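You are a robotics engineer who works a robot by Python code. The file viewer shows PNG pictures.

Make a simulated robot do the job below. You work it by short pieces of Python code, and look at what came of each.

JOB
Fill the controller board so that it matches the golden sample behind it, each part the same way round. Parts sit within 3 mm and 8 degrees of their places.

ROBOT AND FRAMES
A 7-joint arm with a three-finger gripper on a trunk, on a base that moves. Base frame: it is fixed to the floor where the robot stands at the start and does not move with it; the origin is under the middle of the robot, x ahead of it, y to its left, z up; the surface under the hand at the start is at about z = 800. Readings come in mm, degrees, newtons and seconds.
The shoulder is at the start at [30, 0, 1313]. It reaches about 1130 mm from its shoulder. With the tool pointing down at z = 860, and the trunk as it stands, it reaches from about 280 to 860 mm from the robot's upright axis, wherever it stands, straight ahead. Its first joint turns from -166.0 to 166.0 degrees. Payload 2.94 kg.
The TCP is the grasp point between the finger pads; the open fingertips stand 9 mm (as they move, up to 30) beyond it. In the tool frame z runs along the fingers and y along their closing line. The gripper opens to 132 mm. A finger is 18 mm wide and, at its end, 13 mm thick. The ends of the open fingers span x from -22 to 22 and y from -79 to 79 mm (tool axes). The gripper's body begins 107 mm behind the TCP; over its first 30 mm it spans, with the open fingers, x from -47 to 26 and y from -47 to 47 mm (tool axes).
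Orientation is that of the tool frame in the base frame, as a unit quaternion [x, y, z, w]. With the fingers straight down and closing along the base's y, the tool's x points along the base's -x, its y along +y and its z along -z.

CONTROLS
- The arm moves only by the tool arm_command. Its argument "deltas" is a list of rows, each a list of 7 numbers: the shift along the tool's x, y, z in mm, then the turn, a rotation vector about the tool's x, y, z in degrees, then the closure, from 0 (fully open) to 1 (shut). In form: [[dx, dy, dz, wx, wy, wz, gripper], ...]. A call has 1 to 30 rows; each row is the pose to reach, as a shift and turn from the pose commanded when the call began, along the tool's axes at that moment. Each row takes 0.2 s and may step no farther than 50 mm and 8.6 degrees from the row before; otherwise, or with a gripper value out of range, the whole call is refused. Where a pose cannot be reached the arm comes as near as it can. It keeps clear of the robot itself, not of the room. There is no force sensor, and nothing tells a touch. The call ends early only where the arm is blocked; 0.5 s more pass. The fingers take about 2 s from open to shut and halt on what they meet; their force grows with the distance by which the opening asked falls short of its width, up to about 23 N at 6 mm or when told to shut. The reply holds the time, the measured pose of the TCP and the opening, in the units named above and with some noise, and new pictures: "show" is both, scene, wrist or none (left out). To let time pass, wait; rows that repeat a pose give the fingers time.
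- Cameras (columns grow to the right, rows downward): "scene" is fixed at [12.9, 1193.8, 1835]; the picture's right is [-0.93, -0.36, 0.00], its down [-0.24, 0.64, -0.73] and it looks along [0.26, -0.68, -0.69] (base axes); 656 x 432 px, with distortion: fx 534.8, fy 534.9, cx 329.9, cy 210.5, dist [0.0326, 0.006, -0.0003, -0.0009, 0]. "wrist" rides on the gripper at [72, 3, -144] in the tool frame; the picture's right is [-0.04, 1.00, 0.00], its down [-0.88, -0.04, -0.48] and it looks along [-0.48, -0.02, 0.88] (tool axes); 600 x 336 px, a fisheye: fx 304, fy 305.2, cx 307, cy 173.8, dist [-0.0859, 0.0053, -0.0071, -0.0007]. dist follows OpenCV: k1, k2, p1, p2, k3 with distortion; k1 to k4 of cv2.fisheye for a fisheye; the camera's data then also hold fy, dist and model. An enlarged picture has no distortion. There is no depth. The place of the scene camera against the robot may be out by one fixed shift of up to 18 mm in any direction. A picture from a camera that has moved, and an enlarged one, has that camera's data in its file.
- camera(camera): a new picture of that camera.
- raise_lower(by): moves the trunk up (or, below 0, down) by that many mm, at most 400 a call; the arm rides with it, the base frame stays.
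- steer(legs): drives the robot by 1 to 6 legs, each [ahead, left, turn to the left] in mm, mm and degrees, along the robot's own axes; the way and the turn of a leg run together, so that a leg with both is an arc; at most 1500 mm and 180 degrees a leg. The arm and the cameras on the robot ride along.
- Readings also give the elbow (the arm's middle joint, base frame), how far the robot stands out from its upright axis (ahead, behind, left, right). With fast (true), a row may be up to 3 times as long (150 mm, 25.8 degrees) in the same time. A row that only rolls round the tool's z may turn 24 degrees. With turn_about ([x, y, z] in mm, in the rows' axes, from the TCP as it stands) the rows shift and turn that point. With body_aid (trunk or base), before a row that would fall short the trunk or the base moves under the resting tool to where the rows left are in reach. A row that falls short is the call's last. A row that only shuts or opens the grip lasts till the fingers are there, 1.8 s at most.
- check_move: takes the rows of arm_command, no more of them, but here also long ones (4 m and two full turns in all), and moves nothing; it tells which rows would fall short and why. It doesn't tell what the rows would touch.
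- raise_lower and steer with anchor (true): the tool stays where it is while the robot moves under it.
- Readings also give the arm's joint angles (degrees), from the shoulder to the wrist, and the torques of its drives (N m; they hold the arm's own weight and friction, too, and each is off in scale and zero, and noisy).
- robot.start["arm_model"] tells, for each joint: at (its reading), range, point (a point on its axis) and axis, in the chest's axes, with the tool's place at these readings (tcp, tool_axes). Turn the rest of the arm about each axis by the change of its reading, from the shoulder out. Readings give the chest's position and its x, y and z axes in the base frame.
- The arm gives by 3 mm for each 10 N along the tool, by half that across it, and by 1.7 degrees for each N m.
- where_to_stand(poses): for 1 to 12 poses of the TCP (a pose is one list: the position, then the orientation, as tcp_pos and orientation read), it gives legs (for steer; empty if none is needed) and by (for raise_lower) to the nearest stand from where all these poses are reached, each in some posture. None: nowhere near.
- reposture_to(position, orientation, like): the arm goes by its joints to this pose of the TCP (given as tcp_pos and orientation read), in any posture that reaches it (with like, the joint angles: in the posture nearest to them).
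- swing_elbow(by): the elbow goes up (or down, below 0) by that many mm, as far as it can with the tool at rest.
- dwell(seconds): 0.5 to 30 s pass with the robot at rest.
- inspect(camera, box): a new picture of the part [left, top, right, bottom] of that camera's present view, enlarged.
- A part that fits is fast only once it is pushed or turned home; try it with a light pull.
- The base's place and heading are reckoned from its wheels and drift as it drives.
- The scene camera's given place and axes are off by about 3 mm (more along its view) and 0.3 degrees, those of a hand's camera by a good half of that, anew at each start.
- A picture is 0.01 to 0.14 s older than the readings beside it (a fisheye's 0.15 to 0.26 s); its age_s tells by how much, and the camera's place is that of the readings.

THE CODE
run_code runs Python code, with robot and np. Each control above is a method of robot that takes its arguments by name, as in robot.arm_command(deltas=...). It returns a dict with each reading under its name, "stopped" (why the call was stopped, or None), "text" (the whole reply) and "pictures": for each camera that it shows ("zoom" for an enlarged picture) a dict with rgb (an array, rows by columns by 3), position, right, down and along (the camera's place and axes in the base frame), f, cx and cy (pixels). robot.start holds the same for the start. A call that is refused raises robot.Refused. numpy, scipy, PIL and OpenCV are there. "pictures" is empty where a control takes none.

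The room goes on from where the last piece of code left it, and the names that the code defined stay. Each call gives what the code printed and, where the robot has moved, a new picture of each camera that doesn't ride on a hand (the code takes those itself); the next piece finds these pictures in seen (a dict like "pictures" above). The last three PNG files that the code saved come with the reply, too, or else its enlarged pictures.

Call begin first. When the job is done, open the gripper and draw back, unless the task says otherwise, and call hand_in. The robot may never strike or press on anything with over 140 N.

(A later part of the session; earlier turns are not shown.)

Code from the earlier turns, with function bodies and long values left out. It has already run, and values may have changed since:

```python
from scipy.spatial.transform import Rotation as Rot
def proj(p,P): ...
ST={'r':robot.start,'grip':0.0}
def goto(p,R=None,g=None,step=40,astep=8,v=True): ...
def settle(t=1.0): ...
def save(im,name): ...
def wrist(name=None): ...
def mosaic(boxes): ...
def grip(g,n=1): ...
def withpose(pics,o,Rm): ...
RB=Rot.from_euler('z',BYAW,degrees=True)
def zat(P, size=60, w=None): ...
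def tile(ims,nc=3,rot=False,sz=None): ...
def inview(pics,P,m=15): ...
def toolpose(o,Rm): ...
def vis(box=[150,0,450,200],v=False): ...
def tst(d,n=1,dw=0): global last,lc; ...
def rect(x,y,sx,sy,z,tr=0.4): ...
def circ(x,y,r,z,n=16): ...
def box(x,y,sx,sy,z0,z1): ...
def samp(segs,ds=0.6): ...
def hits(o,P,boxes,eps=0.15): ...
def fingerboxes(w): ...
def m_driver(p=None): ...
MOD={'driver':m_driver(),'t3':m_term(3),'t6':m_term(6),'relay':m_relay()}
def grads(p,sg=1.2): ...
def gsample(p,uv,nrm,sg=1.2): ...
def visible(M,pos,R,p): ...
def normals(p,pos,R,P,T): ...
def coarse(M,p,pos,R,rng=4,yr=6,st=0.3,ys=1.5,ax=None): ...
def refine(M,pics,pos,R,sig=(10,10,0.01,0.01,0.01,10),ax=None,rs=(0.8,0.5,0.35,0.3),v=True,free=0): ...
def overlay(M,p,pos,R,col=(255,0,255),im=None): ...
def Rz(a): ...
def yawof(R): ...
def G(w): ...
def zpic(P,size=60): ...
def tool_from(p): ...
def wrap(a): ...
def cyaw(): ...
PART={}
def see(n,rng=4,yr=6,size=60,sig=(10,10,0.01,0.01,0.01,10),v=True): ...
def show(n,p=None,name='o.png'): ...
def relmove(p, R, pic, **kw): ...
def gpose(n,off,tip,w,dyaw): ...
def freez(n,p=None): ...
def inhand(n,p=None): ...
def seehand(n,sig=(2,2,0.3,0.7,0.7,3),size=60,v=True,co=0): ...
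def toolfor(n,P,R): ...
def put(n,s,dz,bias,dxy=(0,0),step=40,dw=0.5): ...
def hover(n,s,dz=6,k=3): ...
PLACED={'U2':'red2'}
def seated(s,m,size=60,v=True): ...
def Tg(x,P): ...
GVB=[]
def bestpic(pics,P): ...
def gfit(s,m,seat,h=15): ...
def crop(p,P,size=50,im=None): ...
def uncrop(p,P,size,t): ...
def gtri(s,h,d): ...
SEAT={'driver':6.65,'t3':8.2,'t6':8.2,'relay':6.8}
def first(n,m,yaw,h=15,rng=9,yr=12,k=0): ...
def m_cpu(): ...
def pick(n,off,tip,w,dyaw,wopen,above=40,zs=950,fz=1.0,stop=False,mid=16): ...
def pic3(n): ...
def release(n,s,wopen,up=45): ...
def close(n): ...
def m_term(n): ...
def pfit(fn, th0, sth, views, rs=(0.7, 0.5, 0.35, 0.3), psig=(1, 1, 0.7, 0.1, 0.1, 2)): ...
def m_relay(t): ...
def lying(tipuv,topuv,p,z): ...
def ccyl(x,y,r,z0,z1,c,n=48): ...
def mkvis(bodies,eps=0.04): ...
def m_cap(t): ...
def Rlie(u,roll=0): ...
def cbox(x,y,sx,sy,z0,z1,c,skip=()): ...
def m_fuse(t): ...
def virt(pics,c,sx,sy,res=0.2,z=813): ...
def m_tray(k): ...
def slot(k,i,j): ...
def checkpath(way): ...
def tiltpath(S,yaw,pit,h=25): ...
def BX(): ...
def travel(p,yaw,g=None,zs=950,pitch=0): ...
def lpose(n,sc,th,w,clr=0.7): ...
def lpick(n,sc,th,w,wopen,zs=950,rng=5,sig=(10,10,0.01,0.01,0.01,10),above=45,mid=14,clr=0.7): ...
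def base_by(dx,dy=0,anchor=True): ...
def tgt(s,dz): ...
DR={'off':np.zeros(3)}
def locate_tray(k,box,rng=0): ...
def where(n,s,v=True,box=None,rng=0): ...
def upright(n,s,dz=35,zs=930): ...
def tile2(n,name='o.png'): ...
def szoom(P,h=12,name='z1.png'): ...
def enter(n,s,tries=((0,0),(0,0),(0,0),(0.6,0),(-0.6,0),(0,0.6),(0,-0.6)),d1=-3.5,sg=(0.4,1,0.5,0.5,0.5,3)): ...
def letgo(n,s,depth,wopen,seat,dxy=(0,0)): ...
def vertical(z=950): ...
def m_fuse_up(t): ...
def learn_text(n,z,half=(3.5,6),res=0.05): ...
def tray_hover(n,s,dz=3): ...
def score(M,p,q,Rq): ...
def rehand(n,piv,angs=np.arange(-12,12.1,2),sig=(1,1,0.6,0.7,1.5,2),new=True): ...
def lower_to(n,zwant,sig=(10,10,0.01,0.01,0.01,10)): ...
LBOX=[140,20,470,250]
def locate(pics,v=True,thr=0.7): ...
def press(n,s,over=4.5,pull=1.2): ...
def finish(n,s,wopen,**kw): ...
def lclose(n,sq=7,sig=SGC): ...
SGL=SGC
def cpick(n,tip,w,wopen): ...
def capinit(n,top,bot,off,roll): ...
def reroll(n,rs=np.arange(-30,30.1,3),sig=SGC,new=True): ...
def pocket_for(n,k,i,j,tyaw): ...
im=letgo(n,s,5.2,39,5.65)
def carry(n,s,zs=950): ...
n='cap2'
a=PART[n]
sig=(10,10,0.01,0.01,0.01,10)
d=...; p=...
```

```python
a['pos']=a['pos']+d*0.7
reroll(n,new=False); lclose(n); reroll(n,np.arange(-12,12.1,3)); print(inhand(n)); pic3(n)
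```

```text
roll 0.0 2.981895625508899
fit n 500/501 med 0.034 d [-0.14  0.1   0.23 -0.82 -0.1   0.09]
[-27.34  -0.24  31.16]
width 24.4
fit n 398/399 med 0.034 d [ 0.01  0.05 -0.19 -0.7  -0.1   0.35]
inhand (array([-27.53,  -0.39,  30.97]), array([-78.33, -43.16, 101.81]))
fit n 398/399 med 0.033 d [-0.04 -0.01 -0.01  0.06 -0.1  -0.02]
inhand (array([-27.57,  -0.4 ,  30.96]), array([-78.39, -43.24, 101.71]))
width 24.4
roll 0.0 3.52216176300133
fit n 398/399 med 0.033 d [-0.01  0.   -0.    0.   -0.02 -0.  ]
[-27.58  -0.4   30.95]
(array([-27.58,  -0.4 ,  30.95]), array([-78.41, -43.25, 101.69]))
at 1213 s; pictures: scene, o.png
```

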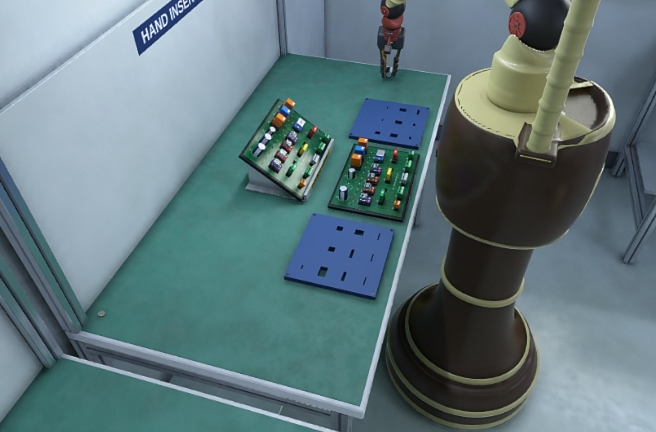

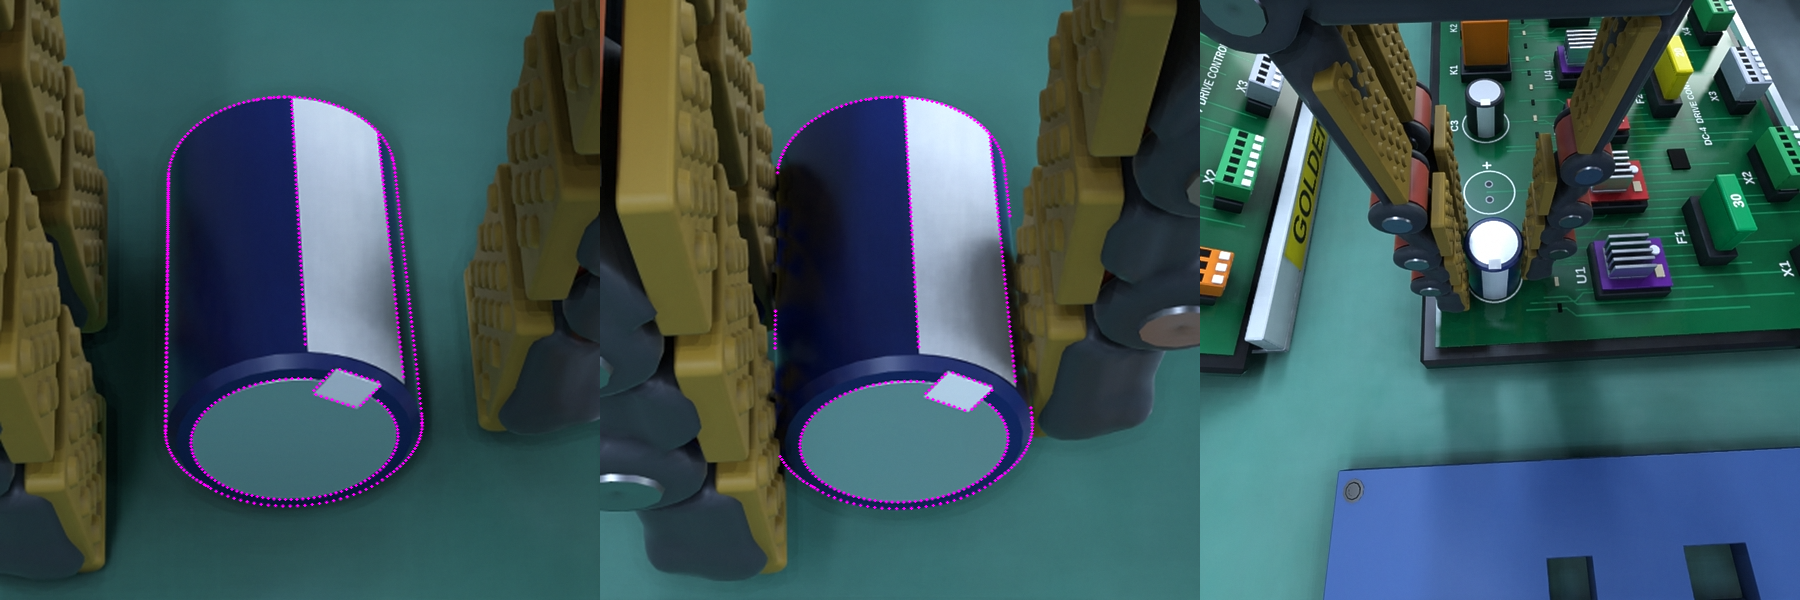

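```python
s=pocket_for(n,'R',2,1,-150); print(s, tgt(s,0)[0], yawof(tgt(s,0)[1]))
print(toolfor(n,*tgt(s,45)))
save(a['pre'],'o.png')
```

```text
('R', 2, 1, 83.3) [ 389.23 -212.14  812.21] 87.36979832789332
(array([ 369.41, -223.84,  891.69]), Rotation.from_matrix(array([[ 0.22,  0.5 ,  0.84],
                            [ 0.13, -0.87,  0.48],
                            [ 0.97,  0.  , -0.25]])))
at 1213 s; pictures: o.png
```

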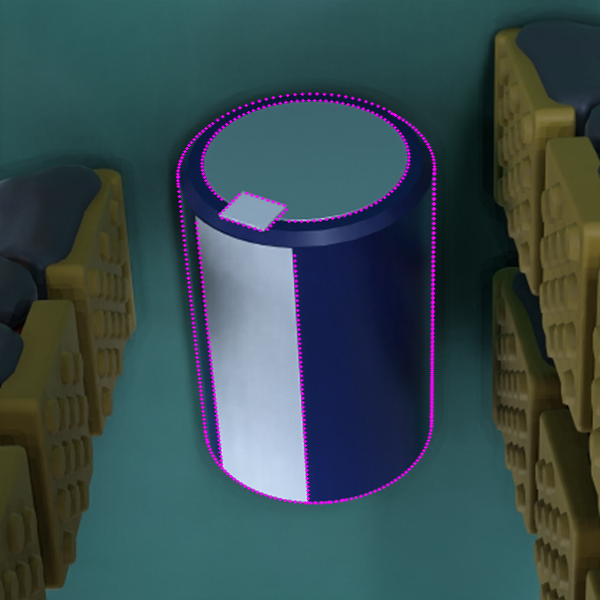

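```python
upright(n,s,zs=950); rehand(n,25,np.arange(-6,6.1,2),sig=(1,1,0.4,3,1,2)); tray_hover(n,s)
```

```text
every row is in reach
tcp [ 370.4 -225.4  882.3] err [ 0.99 -1.56  0.61] rot [-0.15  0.34 -0.18] w 24.4 q [65.3, 33.6, 92.9, 45.0, 82.2, 76.2, 8.3]
[(-6.0, 3.5), (-4.0, 3.19), (-2.0, 3.0), (0.0, 2.8), (2.0, 2.79), (4.0, 2.7), (6.0, 2.6)]
fit n 388/392 med 0.042 d [ 0.02  0.06 -0.68 -1.27 -0.92  0.39]
score 3.754323708463651 (array([-28.49,  -0.55,  27.71]), array([-85.94, -46.31,  98.73]))
fit n 388/392 med 0.039 d [ 0.1   0.02 -0.35 -0.01 -0.11 -0.  ]
inhand (array([-28.38,  -0.53,  27.36]), array([-86.05, -46.36,  98.66]))
fit n 472/547 med 0.065 d [-2.26 -0.2   2.29  0.2   0.13 -0.46]
('R', 2, 1, 83.3) off [-0.59  0.67 34.03] rot [-3.18  6.5  -1.28] bias [ 2.71  2.46 -1.02]
fit n 517/561 med 0.064 d [ 0.75  0.28 -0.74  0.1  -0.01  0.11]
('R', 2, 1, 83.3) off [-0.37  0.12 18.7 ] rot [ 0.12 -0.28  0.11] bias [ 2.2   2.44 -0.44]
('R', 2, 1, 83.3) off [-0.49 -0.7   8.53] rot [0.1  0.21 0.  ] bias [ 1.88  1.67 -0.85]
('R', 2, 1, 83.3) off [-0.06  0.42  5.57] rot [ 0.03  0.22 -0.04] bias [ 1.91  2.08 -1.21]
('R', 2, 1, 83.3) off [-0.23 -0.    4.92] rot [-0.19 -0.35 -0.01] bias [ 1.47  2.15 -0.88]
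('R', 2, 1, 83.3) off [0.1  0.28 3.28] rot [ 0.4  -0.14  0.05] bias [ 1.72  2.16 -0.9 ]
fit n 389/390 med 0.038 d [ 0.06  0.01 -0.21  0.02 -0.07 -0.01]
inhand (array([-28.32,  -0.52,  27.15]), array([-86.1, -46.4,  98.6]))
('R', 2, 1, 83.3) off [-0.08  0.16  3.38] rot [ 0.35 -0.08  0.06] bias [ 1.72  2.15 -0.88]
at 1228 s; pictures: scene, o.png
```

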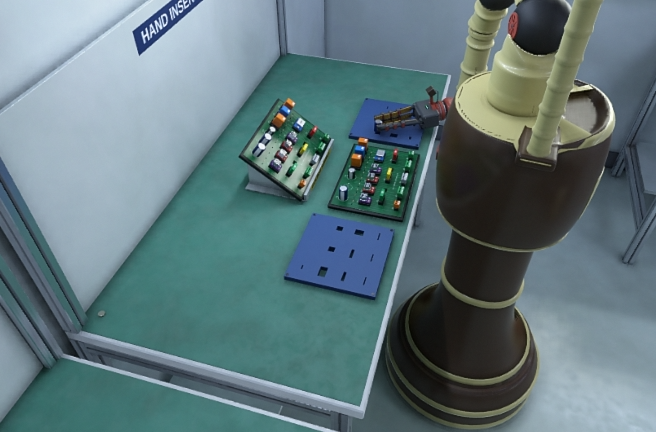

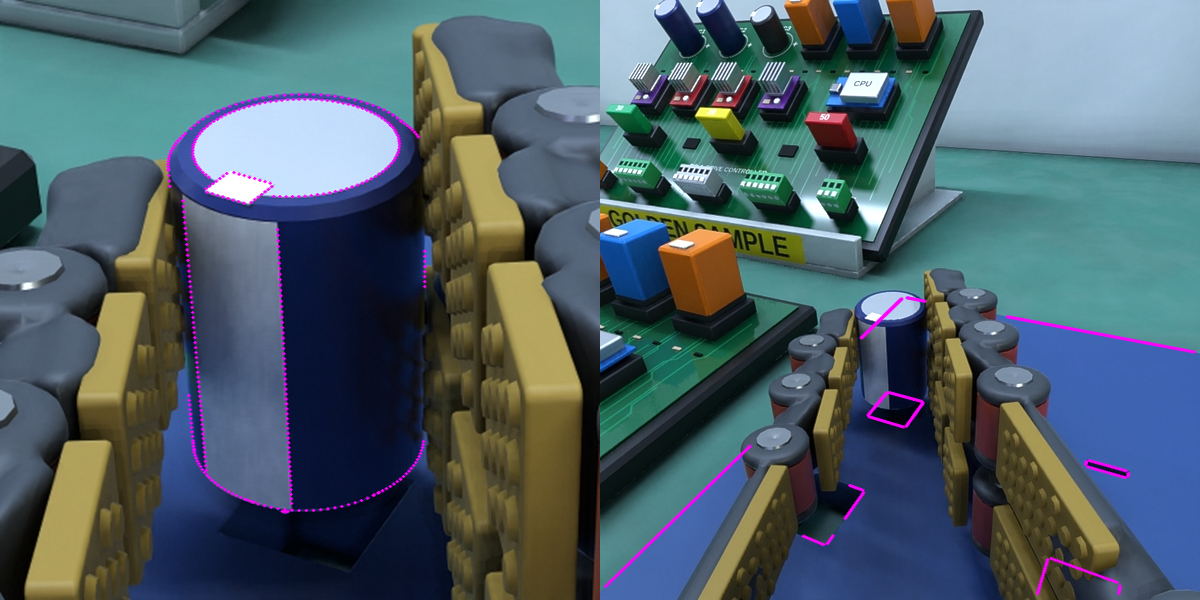

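```python
put(n,s,-2,a['b'],step=2.5); seehand(n,sig=SGL); e,er=where(n,s); tile2(n)
```

```text
fit n 386/390 med 0.040 d [ 0.05  0.02 -0.14 -0.06 -0.04 -0.01]
inhand (array([-28.27,  -0.5 ,  27.01]), array([-86.17, -46.36,  98.61]))
('R', 2, 1, 83.3) off [-0.72 -0.36 -0.99] rot [-0.34  0.58  0.14] bias [1.45 1.94 0.2 ]
at 1230 s; pictures: scene, o.png
```

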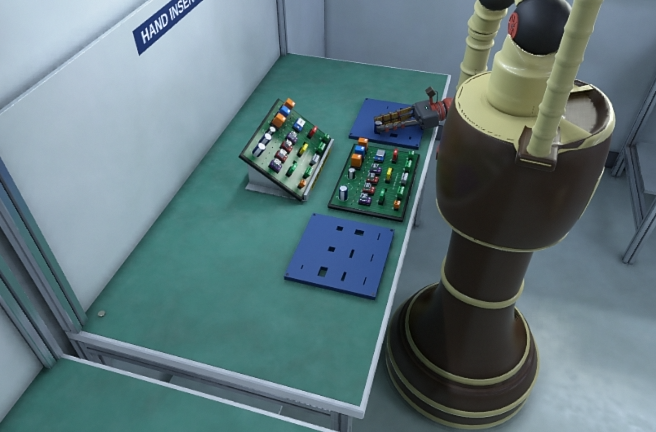

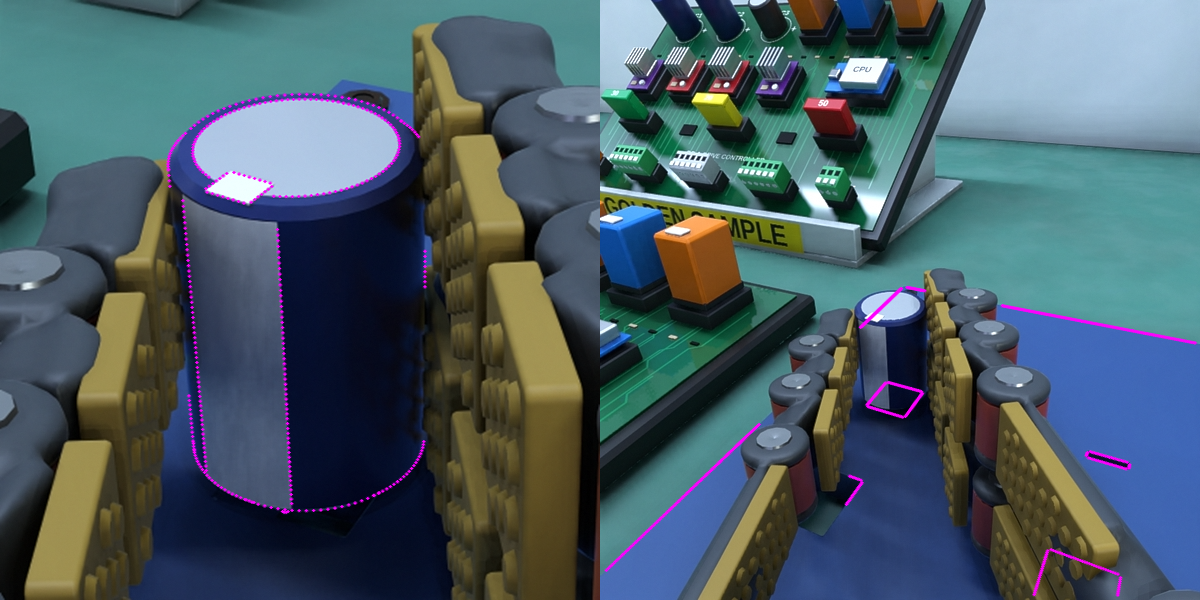

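```python
p,R=ST['cmd']; print(p, R.as_matrix().round(3)); print('pitch below horizontal',np.degrees(np.arcsin(-R.apply([0,0,1])[2])))
print('tray top',tgt(s,0)[0])
for pt in ([-22,0,25],[-22,0,0],[-22,0,-50],[-47,0,-107],[-47,0,-137],[-50,0,-200],[-55,0,-300]):
    print(pt,(p+R.apply(pt)).round(1))
print(ST['r']['tcp_pos'], ST['r']['text'][:900])
im=szoom(p-R.apply([0,0,80]),150)
save(im['rgb'] if isinstance(im,dict) else im,'o.png')
```

```text
[ 367.81 -226.55  842.83] [[ 0.11  0.52  0.85]
 [ 0.08 -0.86  0.51]
 [ 0.99  0.01 -0.14]]
pitch below horizontal 7.7903687062530755
tray top [ 389.23 -212.14  812.21]
[-22, 0, 25] [ 386.6 -215.5  817.6]
[-22, 0, 0] [ 365.4 -228.3  821. ]
[-22, 0, -50] [ 322.9 -253.8  827.8]
[-47, 0, -107] [ 271.7 -284.8  810.8]
[-47, 0, -137] [ 246.2 -300.1  814.8]
[-50, 0, -200] [ 192.4 -332.5  820.4]
[-55, 0, -300] [ 106.9 -383.9  829. ]
[368.7, -227.7, 843.3] t: 1229.7
tcp_pos: [368.7, -227.7, 843.3]
orientation: [0.727, 0.207, 0.631, -0.173]
gripper_width: 24.4
joint angles: [66.5, 49.0, 84.3, 40.3, 80.9, 82.8, 5.6]
joint torques: [-0.23, -26.46, -9.06, -0.73, 0.45, 1.83, 0.1]
elbow: [105.4, -280.9, 1288.4]
trunk travel left (down, up): [-391.0, 149.0]
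robot x, y, heading: [-41.4, -2.7, -0.3]
stands out: [453.0, 287.0, 270.0, 420.0]
chest position: [-38.7, -5.5, 1326.1]
chest axes: [[0.9999, -0.0103, -0.0025], [0.0103, 0.9999, 0.0024], [0.0025, -0.0024, 1.0]]
Traceback (most recent call last):
  File "code115", line 6, in <module>
    im=szoom(p-R.apply([0,0,80]),150)
  File "code66", line 7, in szoom
    uv=proj(S0,np.array(P)-SOFF)[0]; return zoom('scene',[int(uv[0]-h*1.5),int(uv[1]-h),int(uv[0]+h*1.5),int(uv[1]+h)],name)
                                            ~~~~^^^^^^^^^^^^^^^^^^^^^^^^^^^^^^^^^^^^^^^^^^^^^^^^^^^^^^^^^^^^^^^^^^^^^^^^^^^^
  File "code2", line 2, in zoom
    z=robot.inspect(camera=cam,box=box)
Refused: -32 is not a number from 0 to 432
at 1230 s; pictures: none, as the robot has not moved
```

```python
p,R=ST['cmd']
goto(p+[0,0,5],R,step=5,v=False); settle(0.5); seehand(n,sig=SGL); where(n,s)
p,R=ST['cmd']; c=p+R.apply(a['hp'])+a['R'].apply([0,0,6])
D=Rot.from_rotvec(R.apply([0,1,0])*5,degrees=True)
if (D*R).apply([0,0,1])[2]>R.apply([0,0,1])[2]: D=D.inv()
R2=D*R; p2=c+D.apply(p-c); print(np.degrees(np.arcsin(-R2.apply([0,0,1])[2])),p2)
goto(p2,R2,step=3,v=False); settle(0.5); seehand(n,sig=SGL); e,er=where(n,s); tile2(n)
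p,R=ST['cmd']
for pt in ([-22,0,25],[-47,0,-107],[-47,0,-137]):
    print(pt,(p+R.apply(pt)).round(1))
```

```text
fit n 389/390 med 0.038 d [ 0.   -0.01 -0.04  0.05 -0.02  0.01]
inhand (array([-28.27,  -0.51,  26.97]), array([-86.16, -46.42,  98.57]))
('R', 2, 1, 83.3) off [-0.7  -0.68  3.13] rot [-0.29  0.35 -0.01] bias [ 1.35  1.66 -0.79]
12.790095652295236 [ 369.79 -225.34  849.73]
fit n 382/391 med 0.042 d [ 0.01  0.02 -0.04 -0.06 -0.01 -0.02]
inhand (array([-28.26,  -0.48,  26.93]), array([-86.21, -46.36,  98.59]))
('R', 2, 1, 83.3) off [-0.96 -0.81  3.1 ] rot [-2.51  4.6  -0.03] bias [ 1.47  1.74 -0.94]
[-22, 0, 25] [ 386.6 -215.5  822.7]
[-47, 0, -107] [ 271.6 -284.7  827.6]
[-47, 0, -137] [ 246.5 -299.8  834.2]
at 1232 s; pictures: scene, o.png
```

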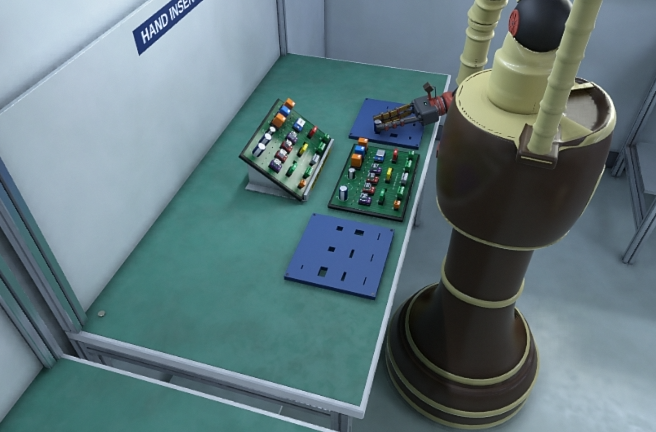

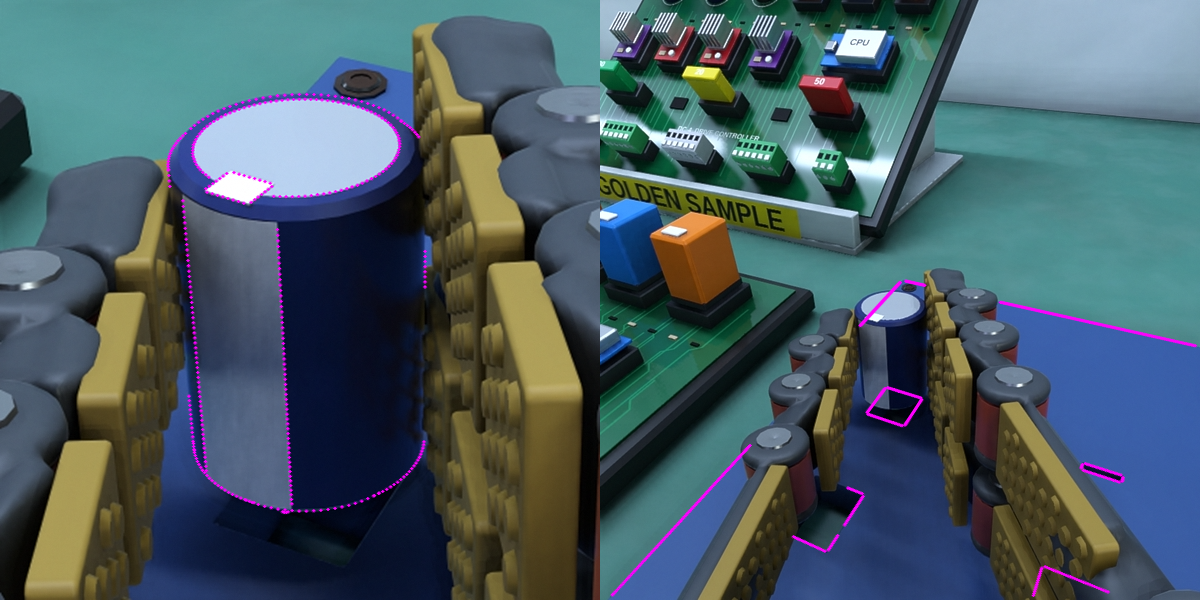

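```python
p,R=ST['cmd']
goto(p+RB.apply([0.6,0.6,0])+[0,0,-5],R,step=2.5,v=False); settle(0.5); e,er=where(n,s)
p,R=ST['cmd']
goto(p+RB.apply([-e[0]*0.5,-e[1]*0.5,0])+[0,0,-4.5-e[2]],R,step=1.5,v=False); settle(0.5); seehand(n,sig=SGL); e,er=where(n,s); tile2(n)
```

```text
('R', 2, 1, 83.3) off [ 0.51  0.09 -1.52] rot [-2.47  4.57  0.  ] bias [ 2.31  2.07 -0.58]
fit n 381/390 med 0.034 d [ 0.   -0.04 -0.01  0.08 -0.02  0.04]
inhand (array([-28.26,  -0.52,  26.92]), array([-86.17, -46.47,  98.56]))
('R', 2, 1, 83.3) off [-0.66  0.78 -3.45] rot [-2.4   4.64  0.12] bias [1.4  2.68 0.47]
at 1235 s; pictures: scene, o.png
```

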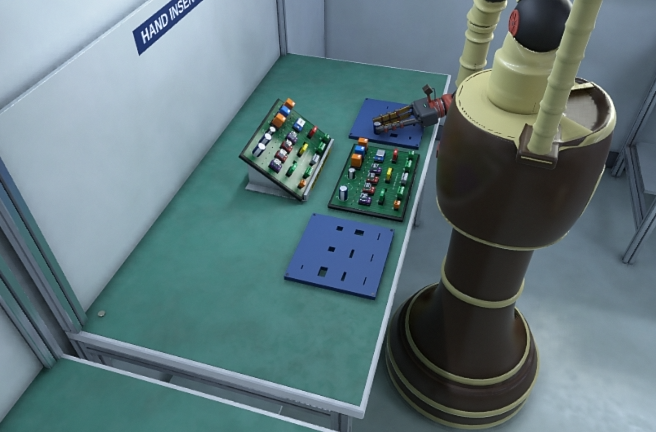

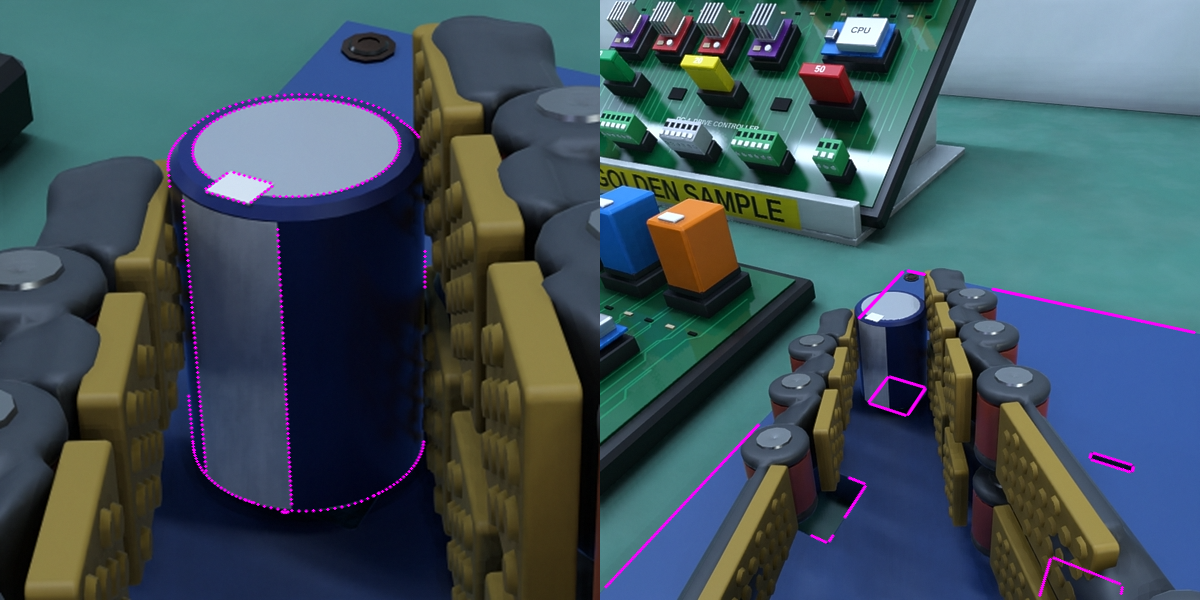

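```python
grip(G(29)); settle(0.5); grip(G(39)); settle(0.5); p,R=ST['cmd']
goto(p+[0,0,2]-R.apply([0,0,20]),step=8,v=False); settle(0.5)
a['pos'],a['R']=tgt(s,-5.65); im=zat(a['pos']+[0,0,20],70)['rgb']
save(im,'o.png')
```

```text
at 1239 s; pictures: scene, o.png
```

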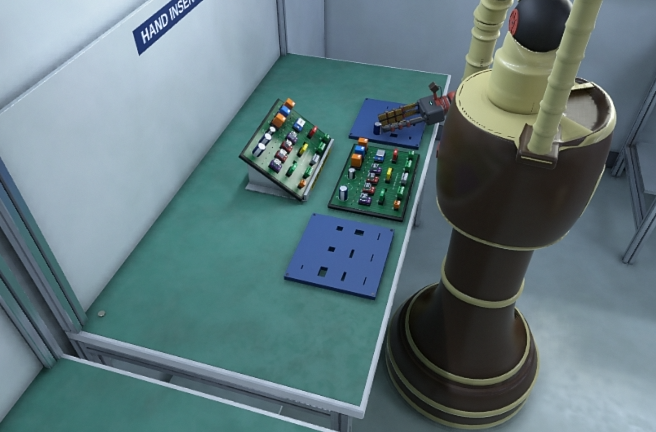

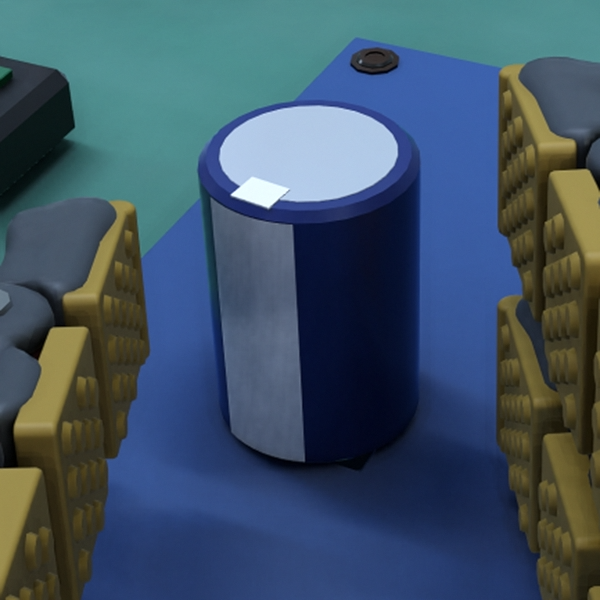

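```python
goto(ST['cmd'][0]+[0,0,70],step=25,v=False); vertical(960)
a['h']=30; a['pos']=a['pos']+DR['R']*np.array([1,1,0]); cpick(n,22,24.3,38)
```

```text
[ 387.69 -214.84  806.56] 87.81145978131482
cap2 [ 387.07 -213.97  806.56] yaw 87.8 grasp err [ 0.84 -0.2   0.05] freez [ 0.92 -0.1   0.02]
pre (array([-0.89,  0.37, 51.69]), array([ -0.1 ,  -0.19, -89.89]))
at 1253 s; pictures: scene, o.png
```

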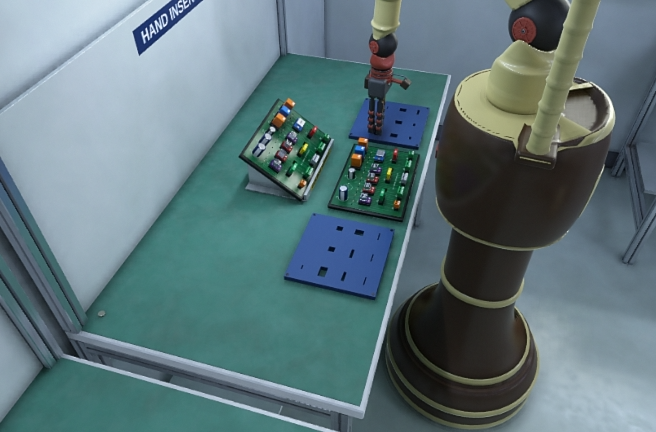

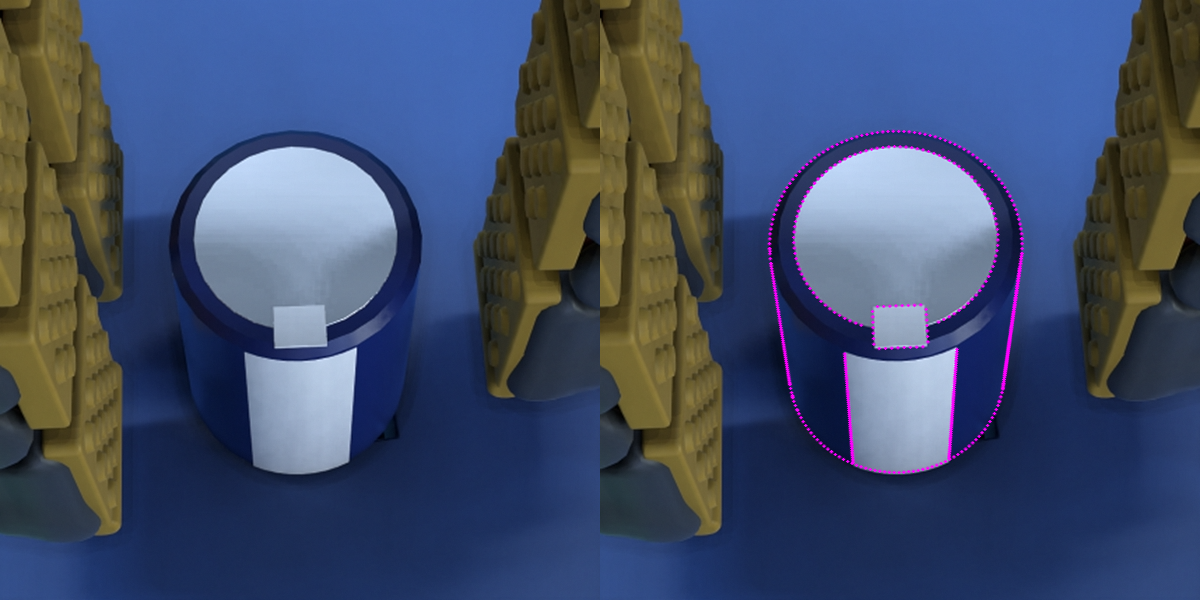

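```python
print(tgt('C1',0)[0],tgt('C2',0)[0],tgt('C3',0)[0])
close(n); carry(n,'C2',zs=980)
```

```text
[389.89 129.38 814.71] [393.3   81.5  814.71] [396.7   33.62 814.71]
width 24.2
(array([-1.27,  0.01, 51.37]), array([  0.08,   0.14, -89.55]))
fit n 406/410 med 0.043 d [ 0.08  0.   -0.1  -0.02 -0.03 -0.17]
inhand (array([-1.2 ,  0.02, 51.27]), array([  0.09,   0.1 , -89.72]))
width 24.2
roll 0.0 3.6224254662100877
fit n 407/410 med 0.038 d [-0.07  0.01  0.14 -0.03  0.12  0.01]
[-1.27  0.03 51.41]
C2 off [ 6.52  2.78 46.75] rot [ 0.06  0.1  -0.33] bias [6.41 3.37 1.88]
C2 off [-1.29  1.14 24.32] rot [ 0.13 -0.25  0.17] bias [4.83 4.28 1.21]
C2 off [-0.77 -0.45 10.16] rot [0.01 0.3  0.15] bias [4.36 3.79 1.37]
C2 off [0.32 0.07 6.86] rot [-0.15 -0.15 -0.34] bias [4.54 4.01 1.22]
C2 off [-0.36 -0.75  4.85] rot [-0.16 -0.08  0.16] bias [4.14 3.37 0.56]
C2 off [ 0.01 -0.1   4.28] rot [-0.14 -0.02  0.18] bias [4.33 3.71 1.17]
fit n 402/410 med 0.039 d [ 0.08 -0.01 -0.02  0.02  0.09  0.04]
inhand (array([-1.19,  0.01, 51.39]), array([ -0.09,   0.26, -89.67]))
C2 off [-0.   -0.02  4.3 ] rot [-0.06 -0.    0.13] bias [4.33 3.71 1.17]
at 1269 s; pictures: scene, o.png
```

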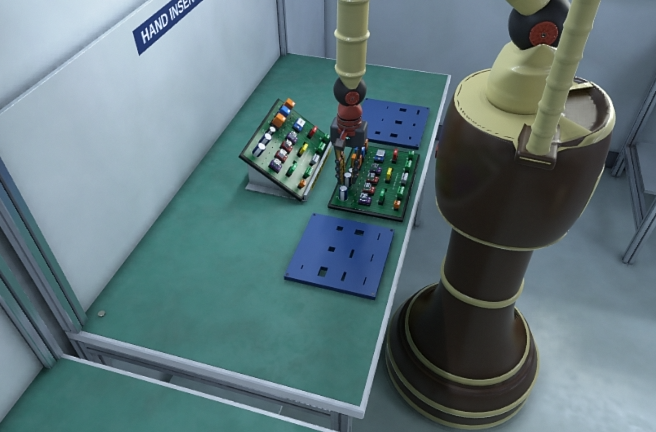

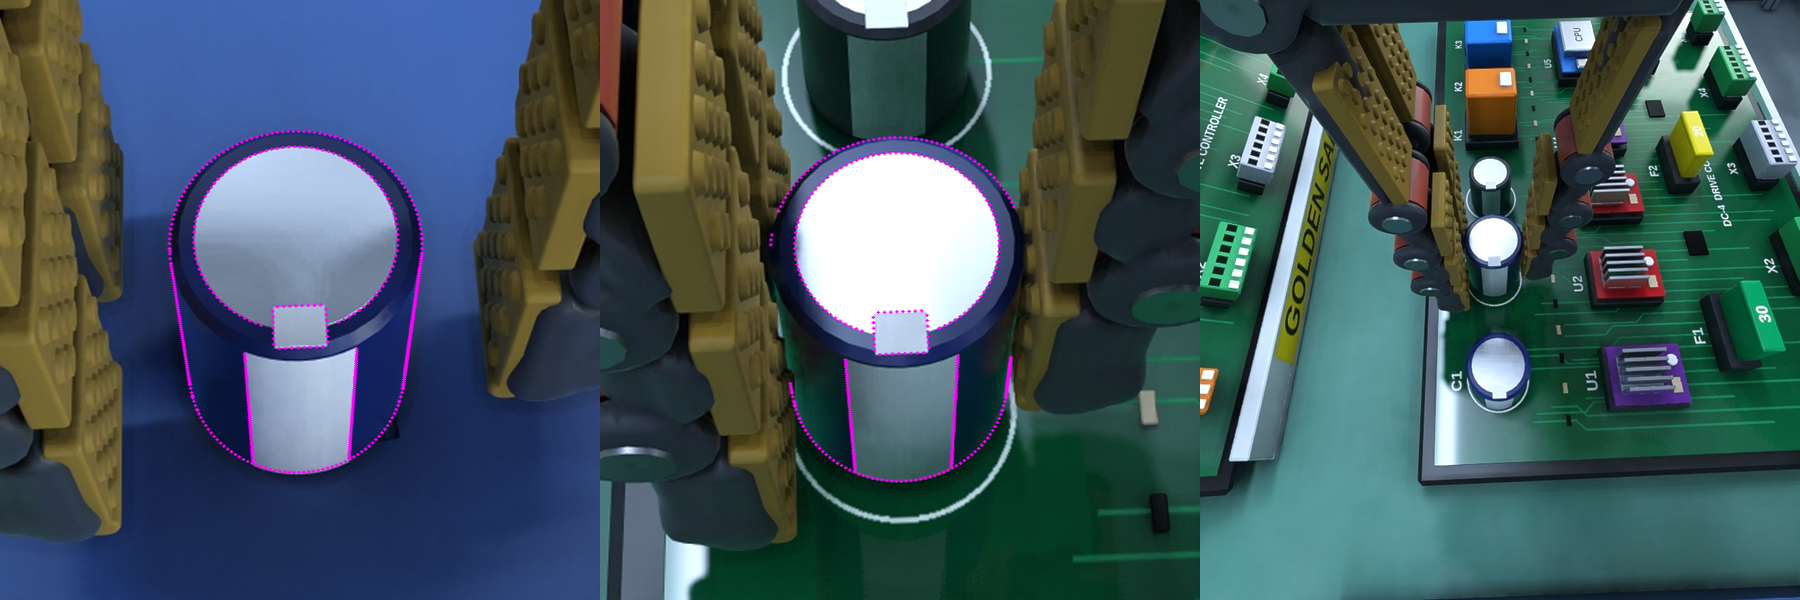

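```python
finish(n,'C2',35)
```

```text
enter C2 off [ 0.1   0.26 -4.05] rot [ 0.04  0.24 -0.46] bias [4.64 3.92 0.48]
push C2 off [ 0.05  0.21 -5.97] rot [ 0.34  0.03 -0.61] bias [4.54 3.68 5.67]
pull C2 off [ 0.01 -0.03 -5.7 ] rot [ 0.31  0.   -0.46] bias [4.45 3.5  0.07]
overtravel 4.7, tool rose 0.28 under a pull of 1.2 mm (by bias 0.9)
C2 seat [ 0.06 -0.   -5.73] [ 0.38 -0.1  -0.48] score 3.30
at 1280 s; pictures: scene, o.png
```

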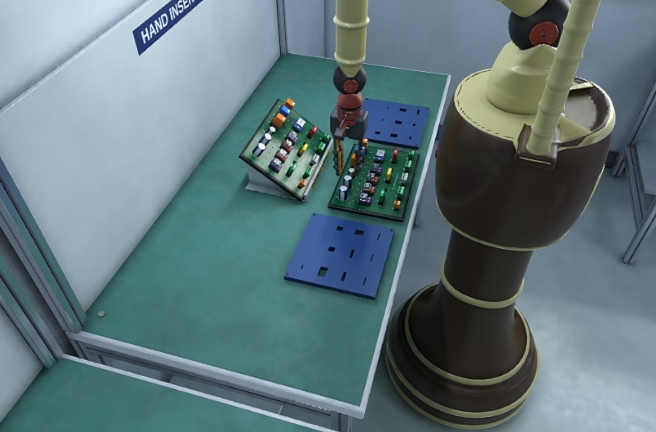

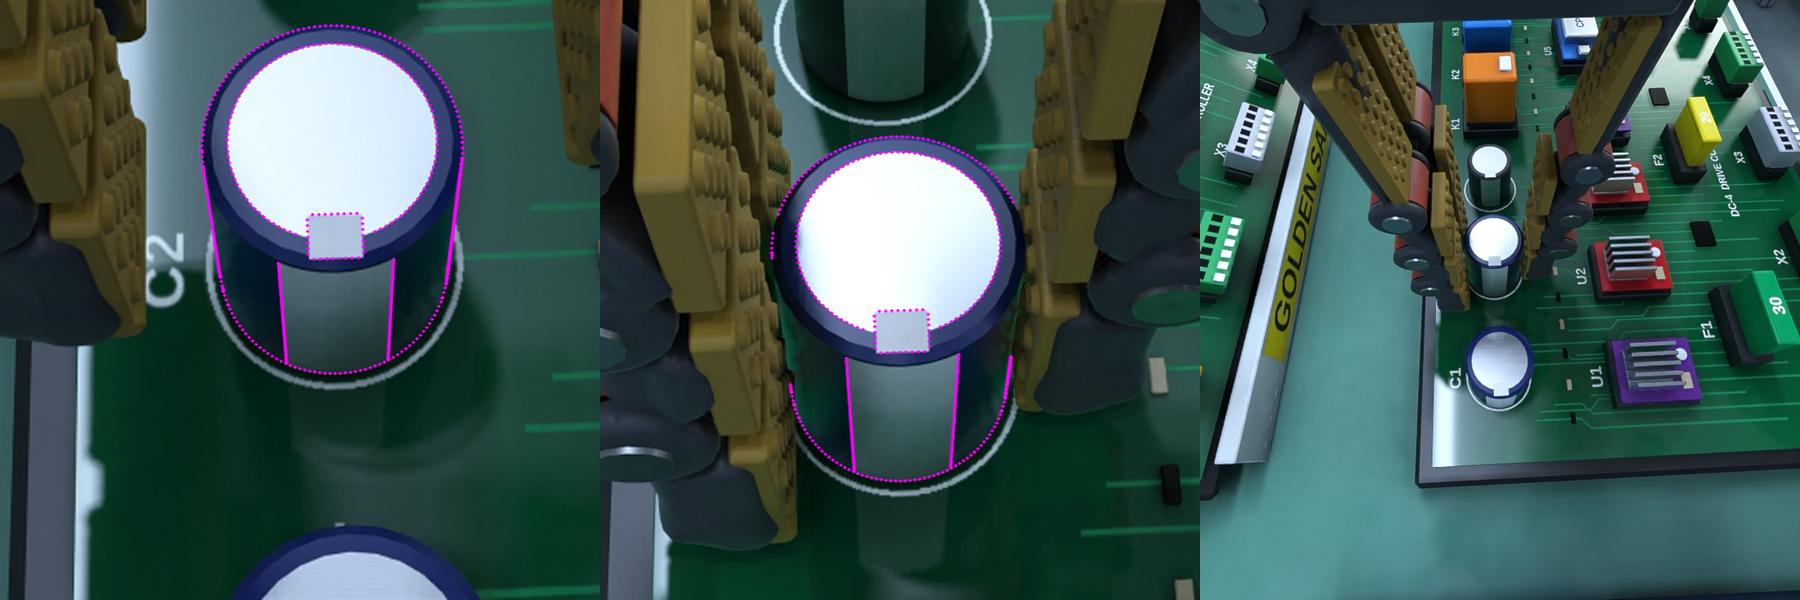

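```python
print(PLACED); print(SEAT); print(LBOX)
travel([330,10,1000],4,g=0,zs=1000)
p=wrist(); save(tile([p['rgb']],1,False) if False else p['rgb'],'o.png')
```

```text
{'U2': 'red2', 'U3': 'red1', 'U4': 'purp2', 'U1': 'purp', 'U5': 'cpu', 'X3': 'grey', 'X2': 'g6a', 'X1': 'o3', 'X5': 'g3', 'X4': 'g6b', 'K1': 'orel2', 'K2': 'brel', 'F3': 'redf', 'F2': 'yf', 'F1': 'gf', 'K3': 'orel', 'C3': 'blk', 'C1': 'cap1', 'C2': 'cap2'}
{'driver': 6.65, 't3': 8.0, 't6': 8.0, 'relay': 6.8, 'cpu': 6.65, 'fuseup': 12, 'f_redf': 10.6, 'f_yf': 10.6, 'f_gf': 10.6, 'capk': 5.7, 'capb': 6.2}
[140, 20, 470, 250]
at 1284 s; pictures: scene, o.png
```

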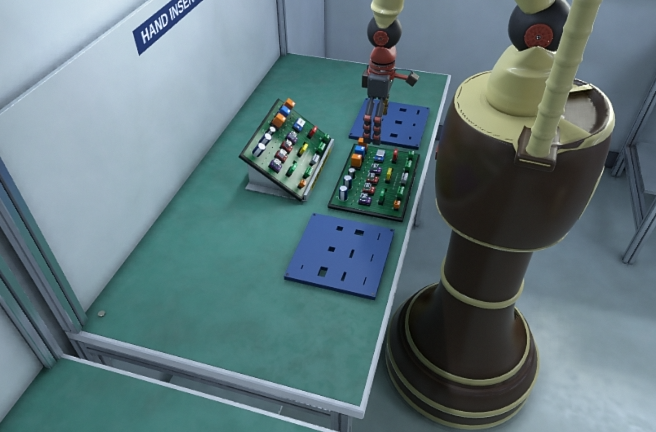

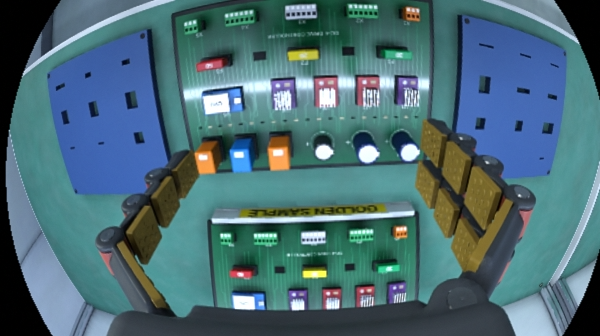

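```python
def big(box_list):
    return mosaic(box_list)
ps=mosaic([[170,0,310,185],[300,0,440,185]])
B1=ps
ims=[np.ascontiguousarray(p['rgb'][::-1,::-1]) for p in ps[::-1]]
print([i.shape for i in ims])
save(np.hstack(ims),'board.png')
print(len(GVB),[len(g) for g in GVB],[g[0]['position'] for g in GVB])
print(ST['r']['text'][:700])
```

```text
[(600, 600, 3), (600, 600, 3)]
4 [6, 6, 6, 6] [array([ 329.83,   30.69, 1180.97]), array([ 316.94,  -80.09, 1184.82]), array([ 307.46,  142.78, 1180.07]), array([ 224.67,   27.68, 1171.77])]
t: 1284.4
tcp_pos: [329.1, 10.6, 1000.8]
orientation: [-0.033, 0.999, -0.003, -0.001]
gripper_width: 131.3
joint angles: [-2.6, 25.4, 13.3, 137.5, -1.9, 3.6, 0.1]
joint torques: [-0.69, -22.66, -11.78, -0.88, 0.16, -0.12, 0.2]
elbow: [253.4, 3.9, 1680.7]
trunk travel left (down, up): [-394.0, 146.0]
robot x, y, heading: [-41.5, -2.7, -0.3]
stands out: [420.0, 287.0, 276.0, 270.0]
chest position: [-37.6, -0.1, 1328.5]
chest axes: [[0.9999, -0.0103, -0.0039], [0.0103, 0.9999, -0.0011], [0.0039, 0.001, 1.0]]
at 1284 s; pictures: board.png
```

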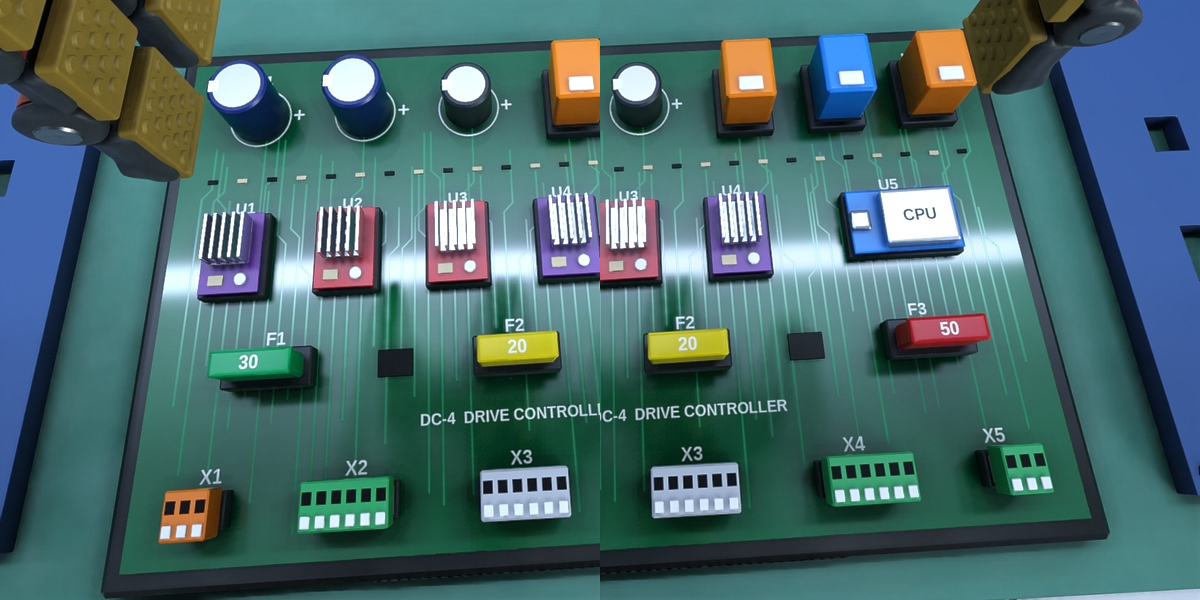

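```python
travel([420,30,1070],4,g=0,zs=1070,pitch=-12)
w=wrist(); 
ps=mosaic([[150,40,320,260],[290,40,460,260]])
ims=[np.ascontiguousarray(p['rgb'][::-1,::-1]) for p in ps[::-1]]
save(np.hstack(ims),'gold.png'); save(w['rgb'],'w.png')
```

```text
at 1287 s; pictures: scene, gold.png, w.png
```

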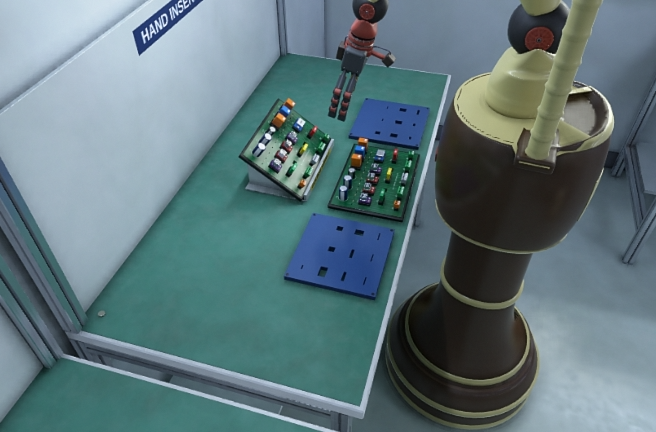

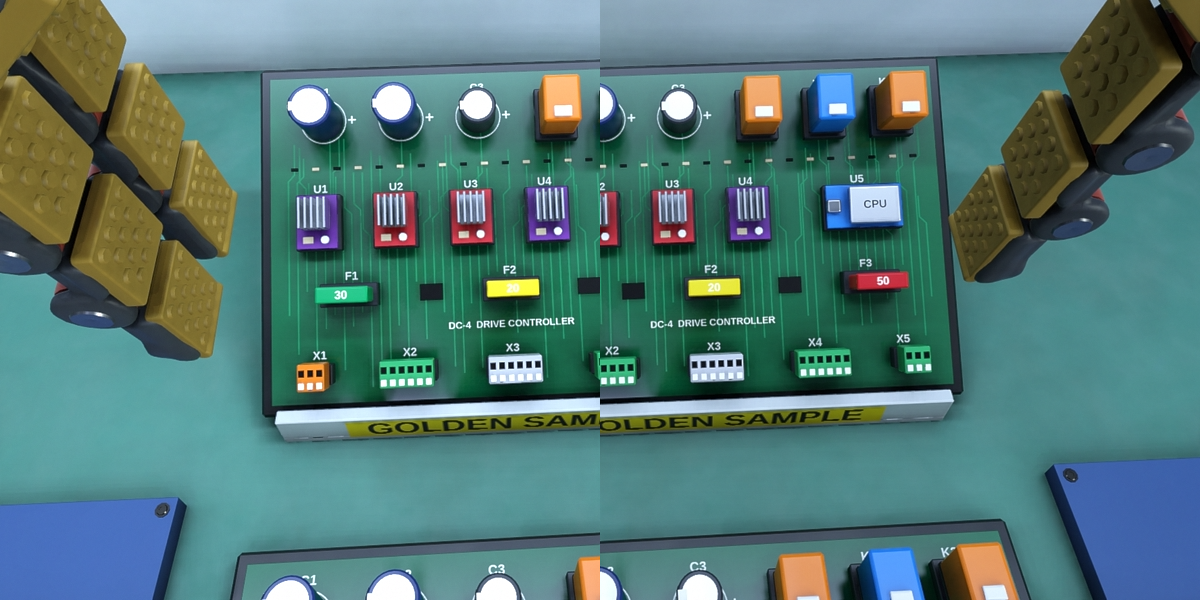

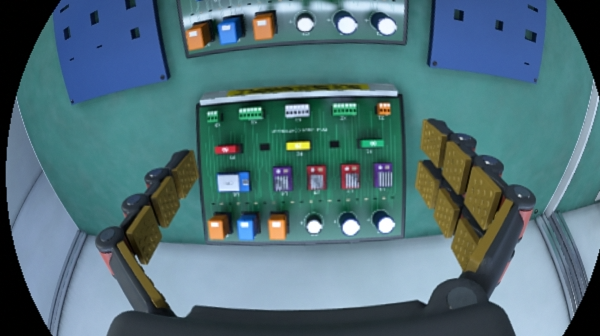

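```python
VV=[]
def boardview(p,yaw,pitch):
    travel(p,yaw,g=0,zs=1000,pitch=pitch); settle(0.5)
    w=wrist(); C=[tgt(s,0)[0]+[0,0,z] for s in PLACED for z in (0,40)]
    uv=proj(w,np.array(C)); x0,y0=uv.min(0)-22; x1,y1=uv.max(0)+22
    x0=max(0,x0); y0=max(0,y0); x1=min(600,x1); y1=min(336,y1)
    sz=int(max((x1-x0)/3*1.25,(y1-y0)/2*1.2))
    bx=[[x,y,x+sz,y+sz] for x in np.linspace(x0,x1-sz,3) for y in np.linspace(y0,y1-sz,2)]
    pics=mosaic(bx); r=locate(pics,True)
    if r is None: return None
    out=withpose(pics,*r)
    for q in out: q['gw']=ST['r']['gripper_width']
    VV.append(out); return w
ws=[boardview([290,10,970],4,0), boardview([300,80,970],4,0), boardview([300,-70,970],4,0)]
save(np.vstack([w['rgb'] for w in ws if w is not None]),'o.png')
```

```text
locate n 11 good 11 med 0.024 corr [-0.1  -0.13 -0.24] [ 2.37  7.82 -0.36]
locate n 13 good 13 med 0.028 corr [-0.06 -0.07 -0.23] [ 3.49  4.92 -0.87]
locate n 11 good 11 med 0.033 corr [ 0.02 -0.11 -0.16] [ 1.96  7.1  -0.17]
at 1296 s; pictures: scene, o.png
```

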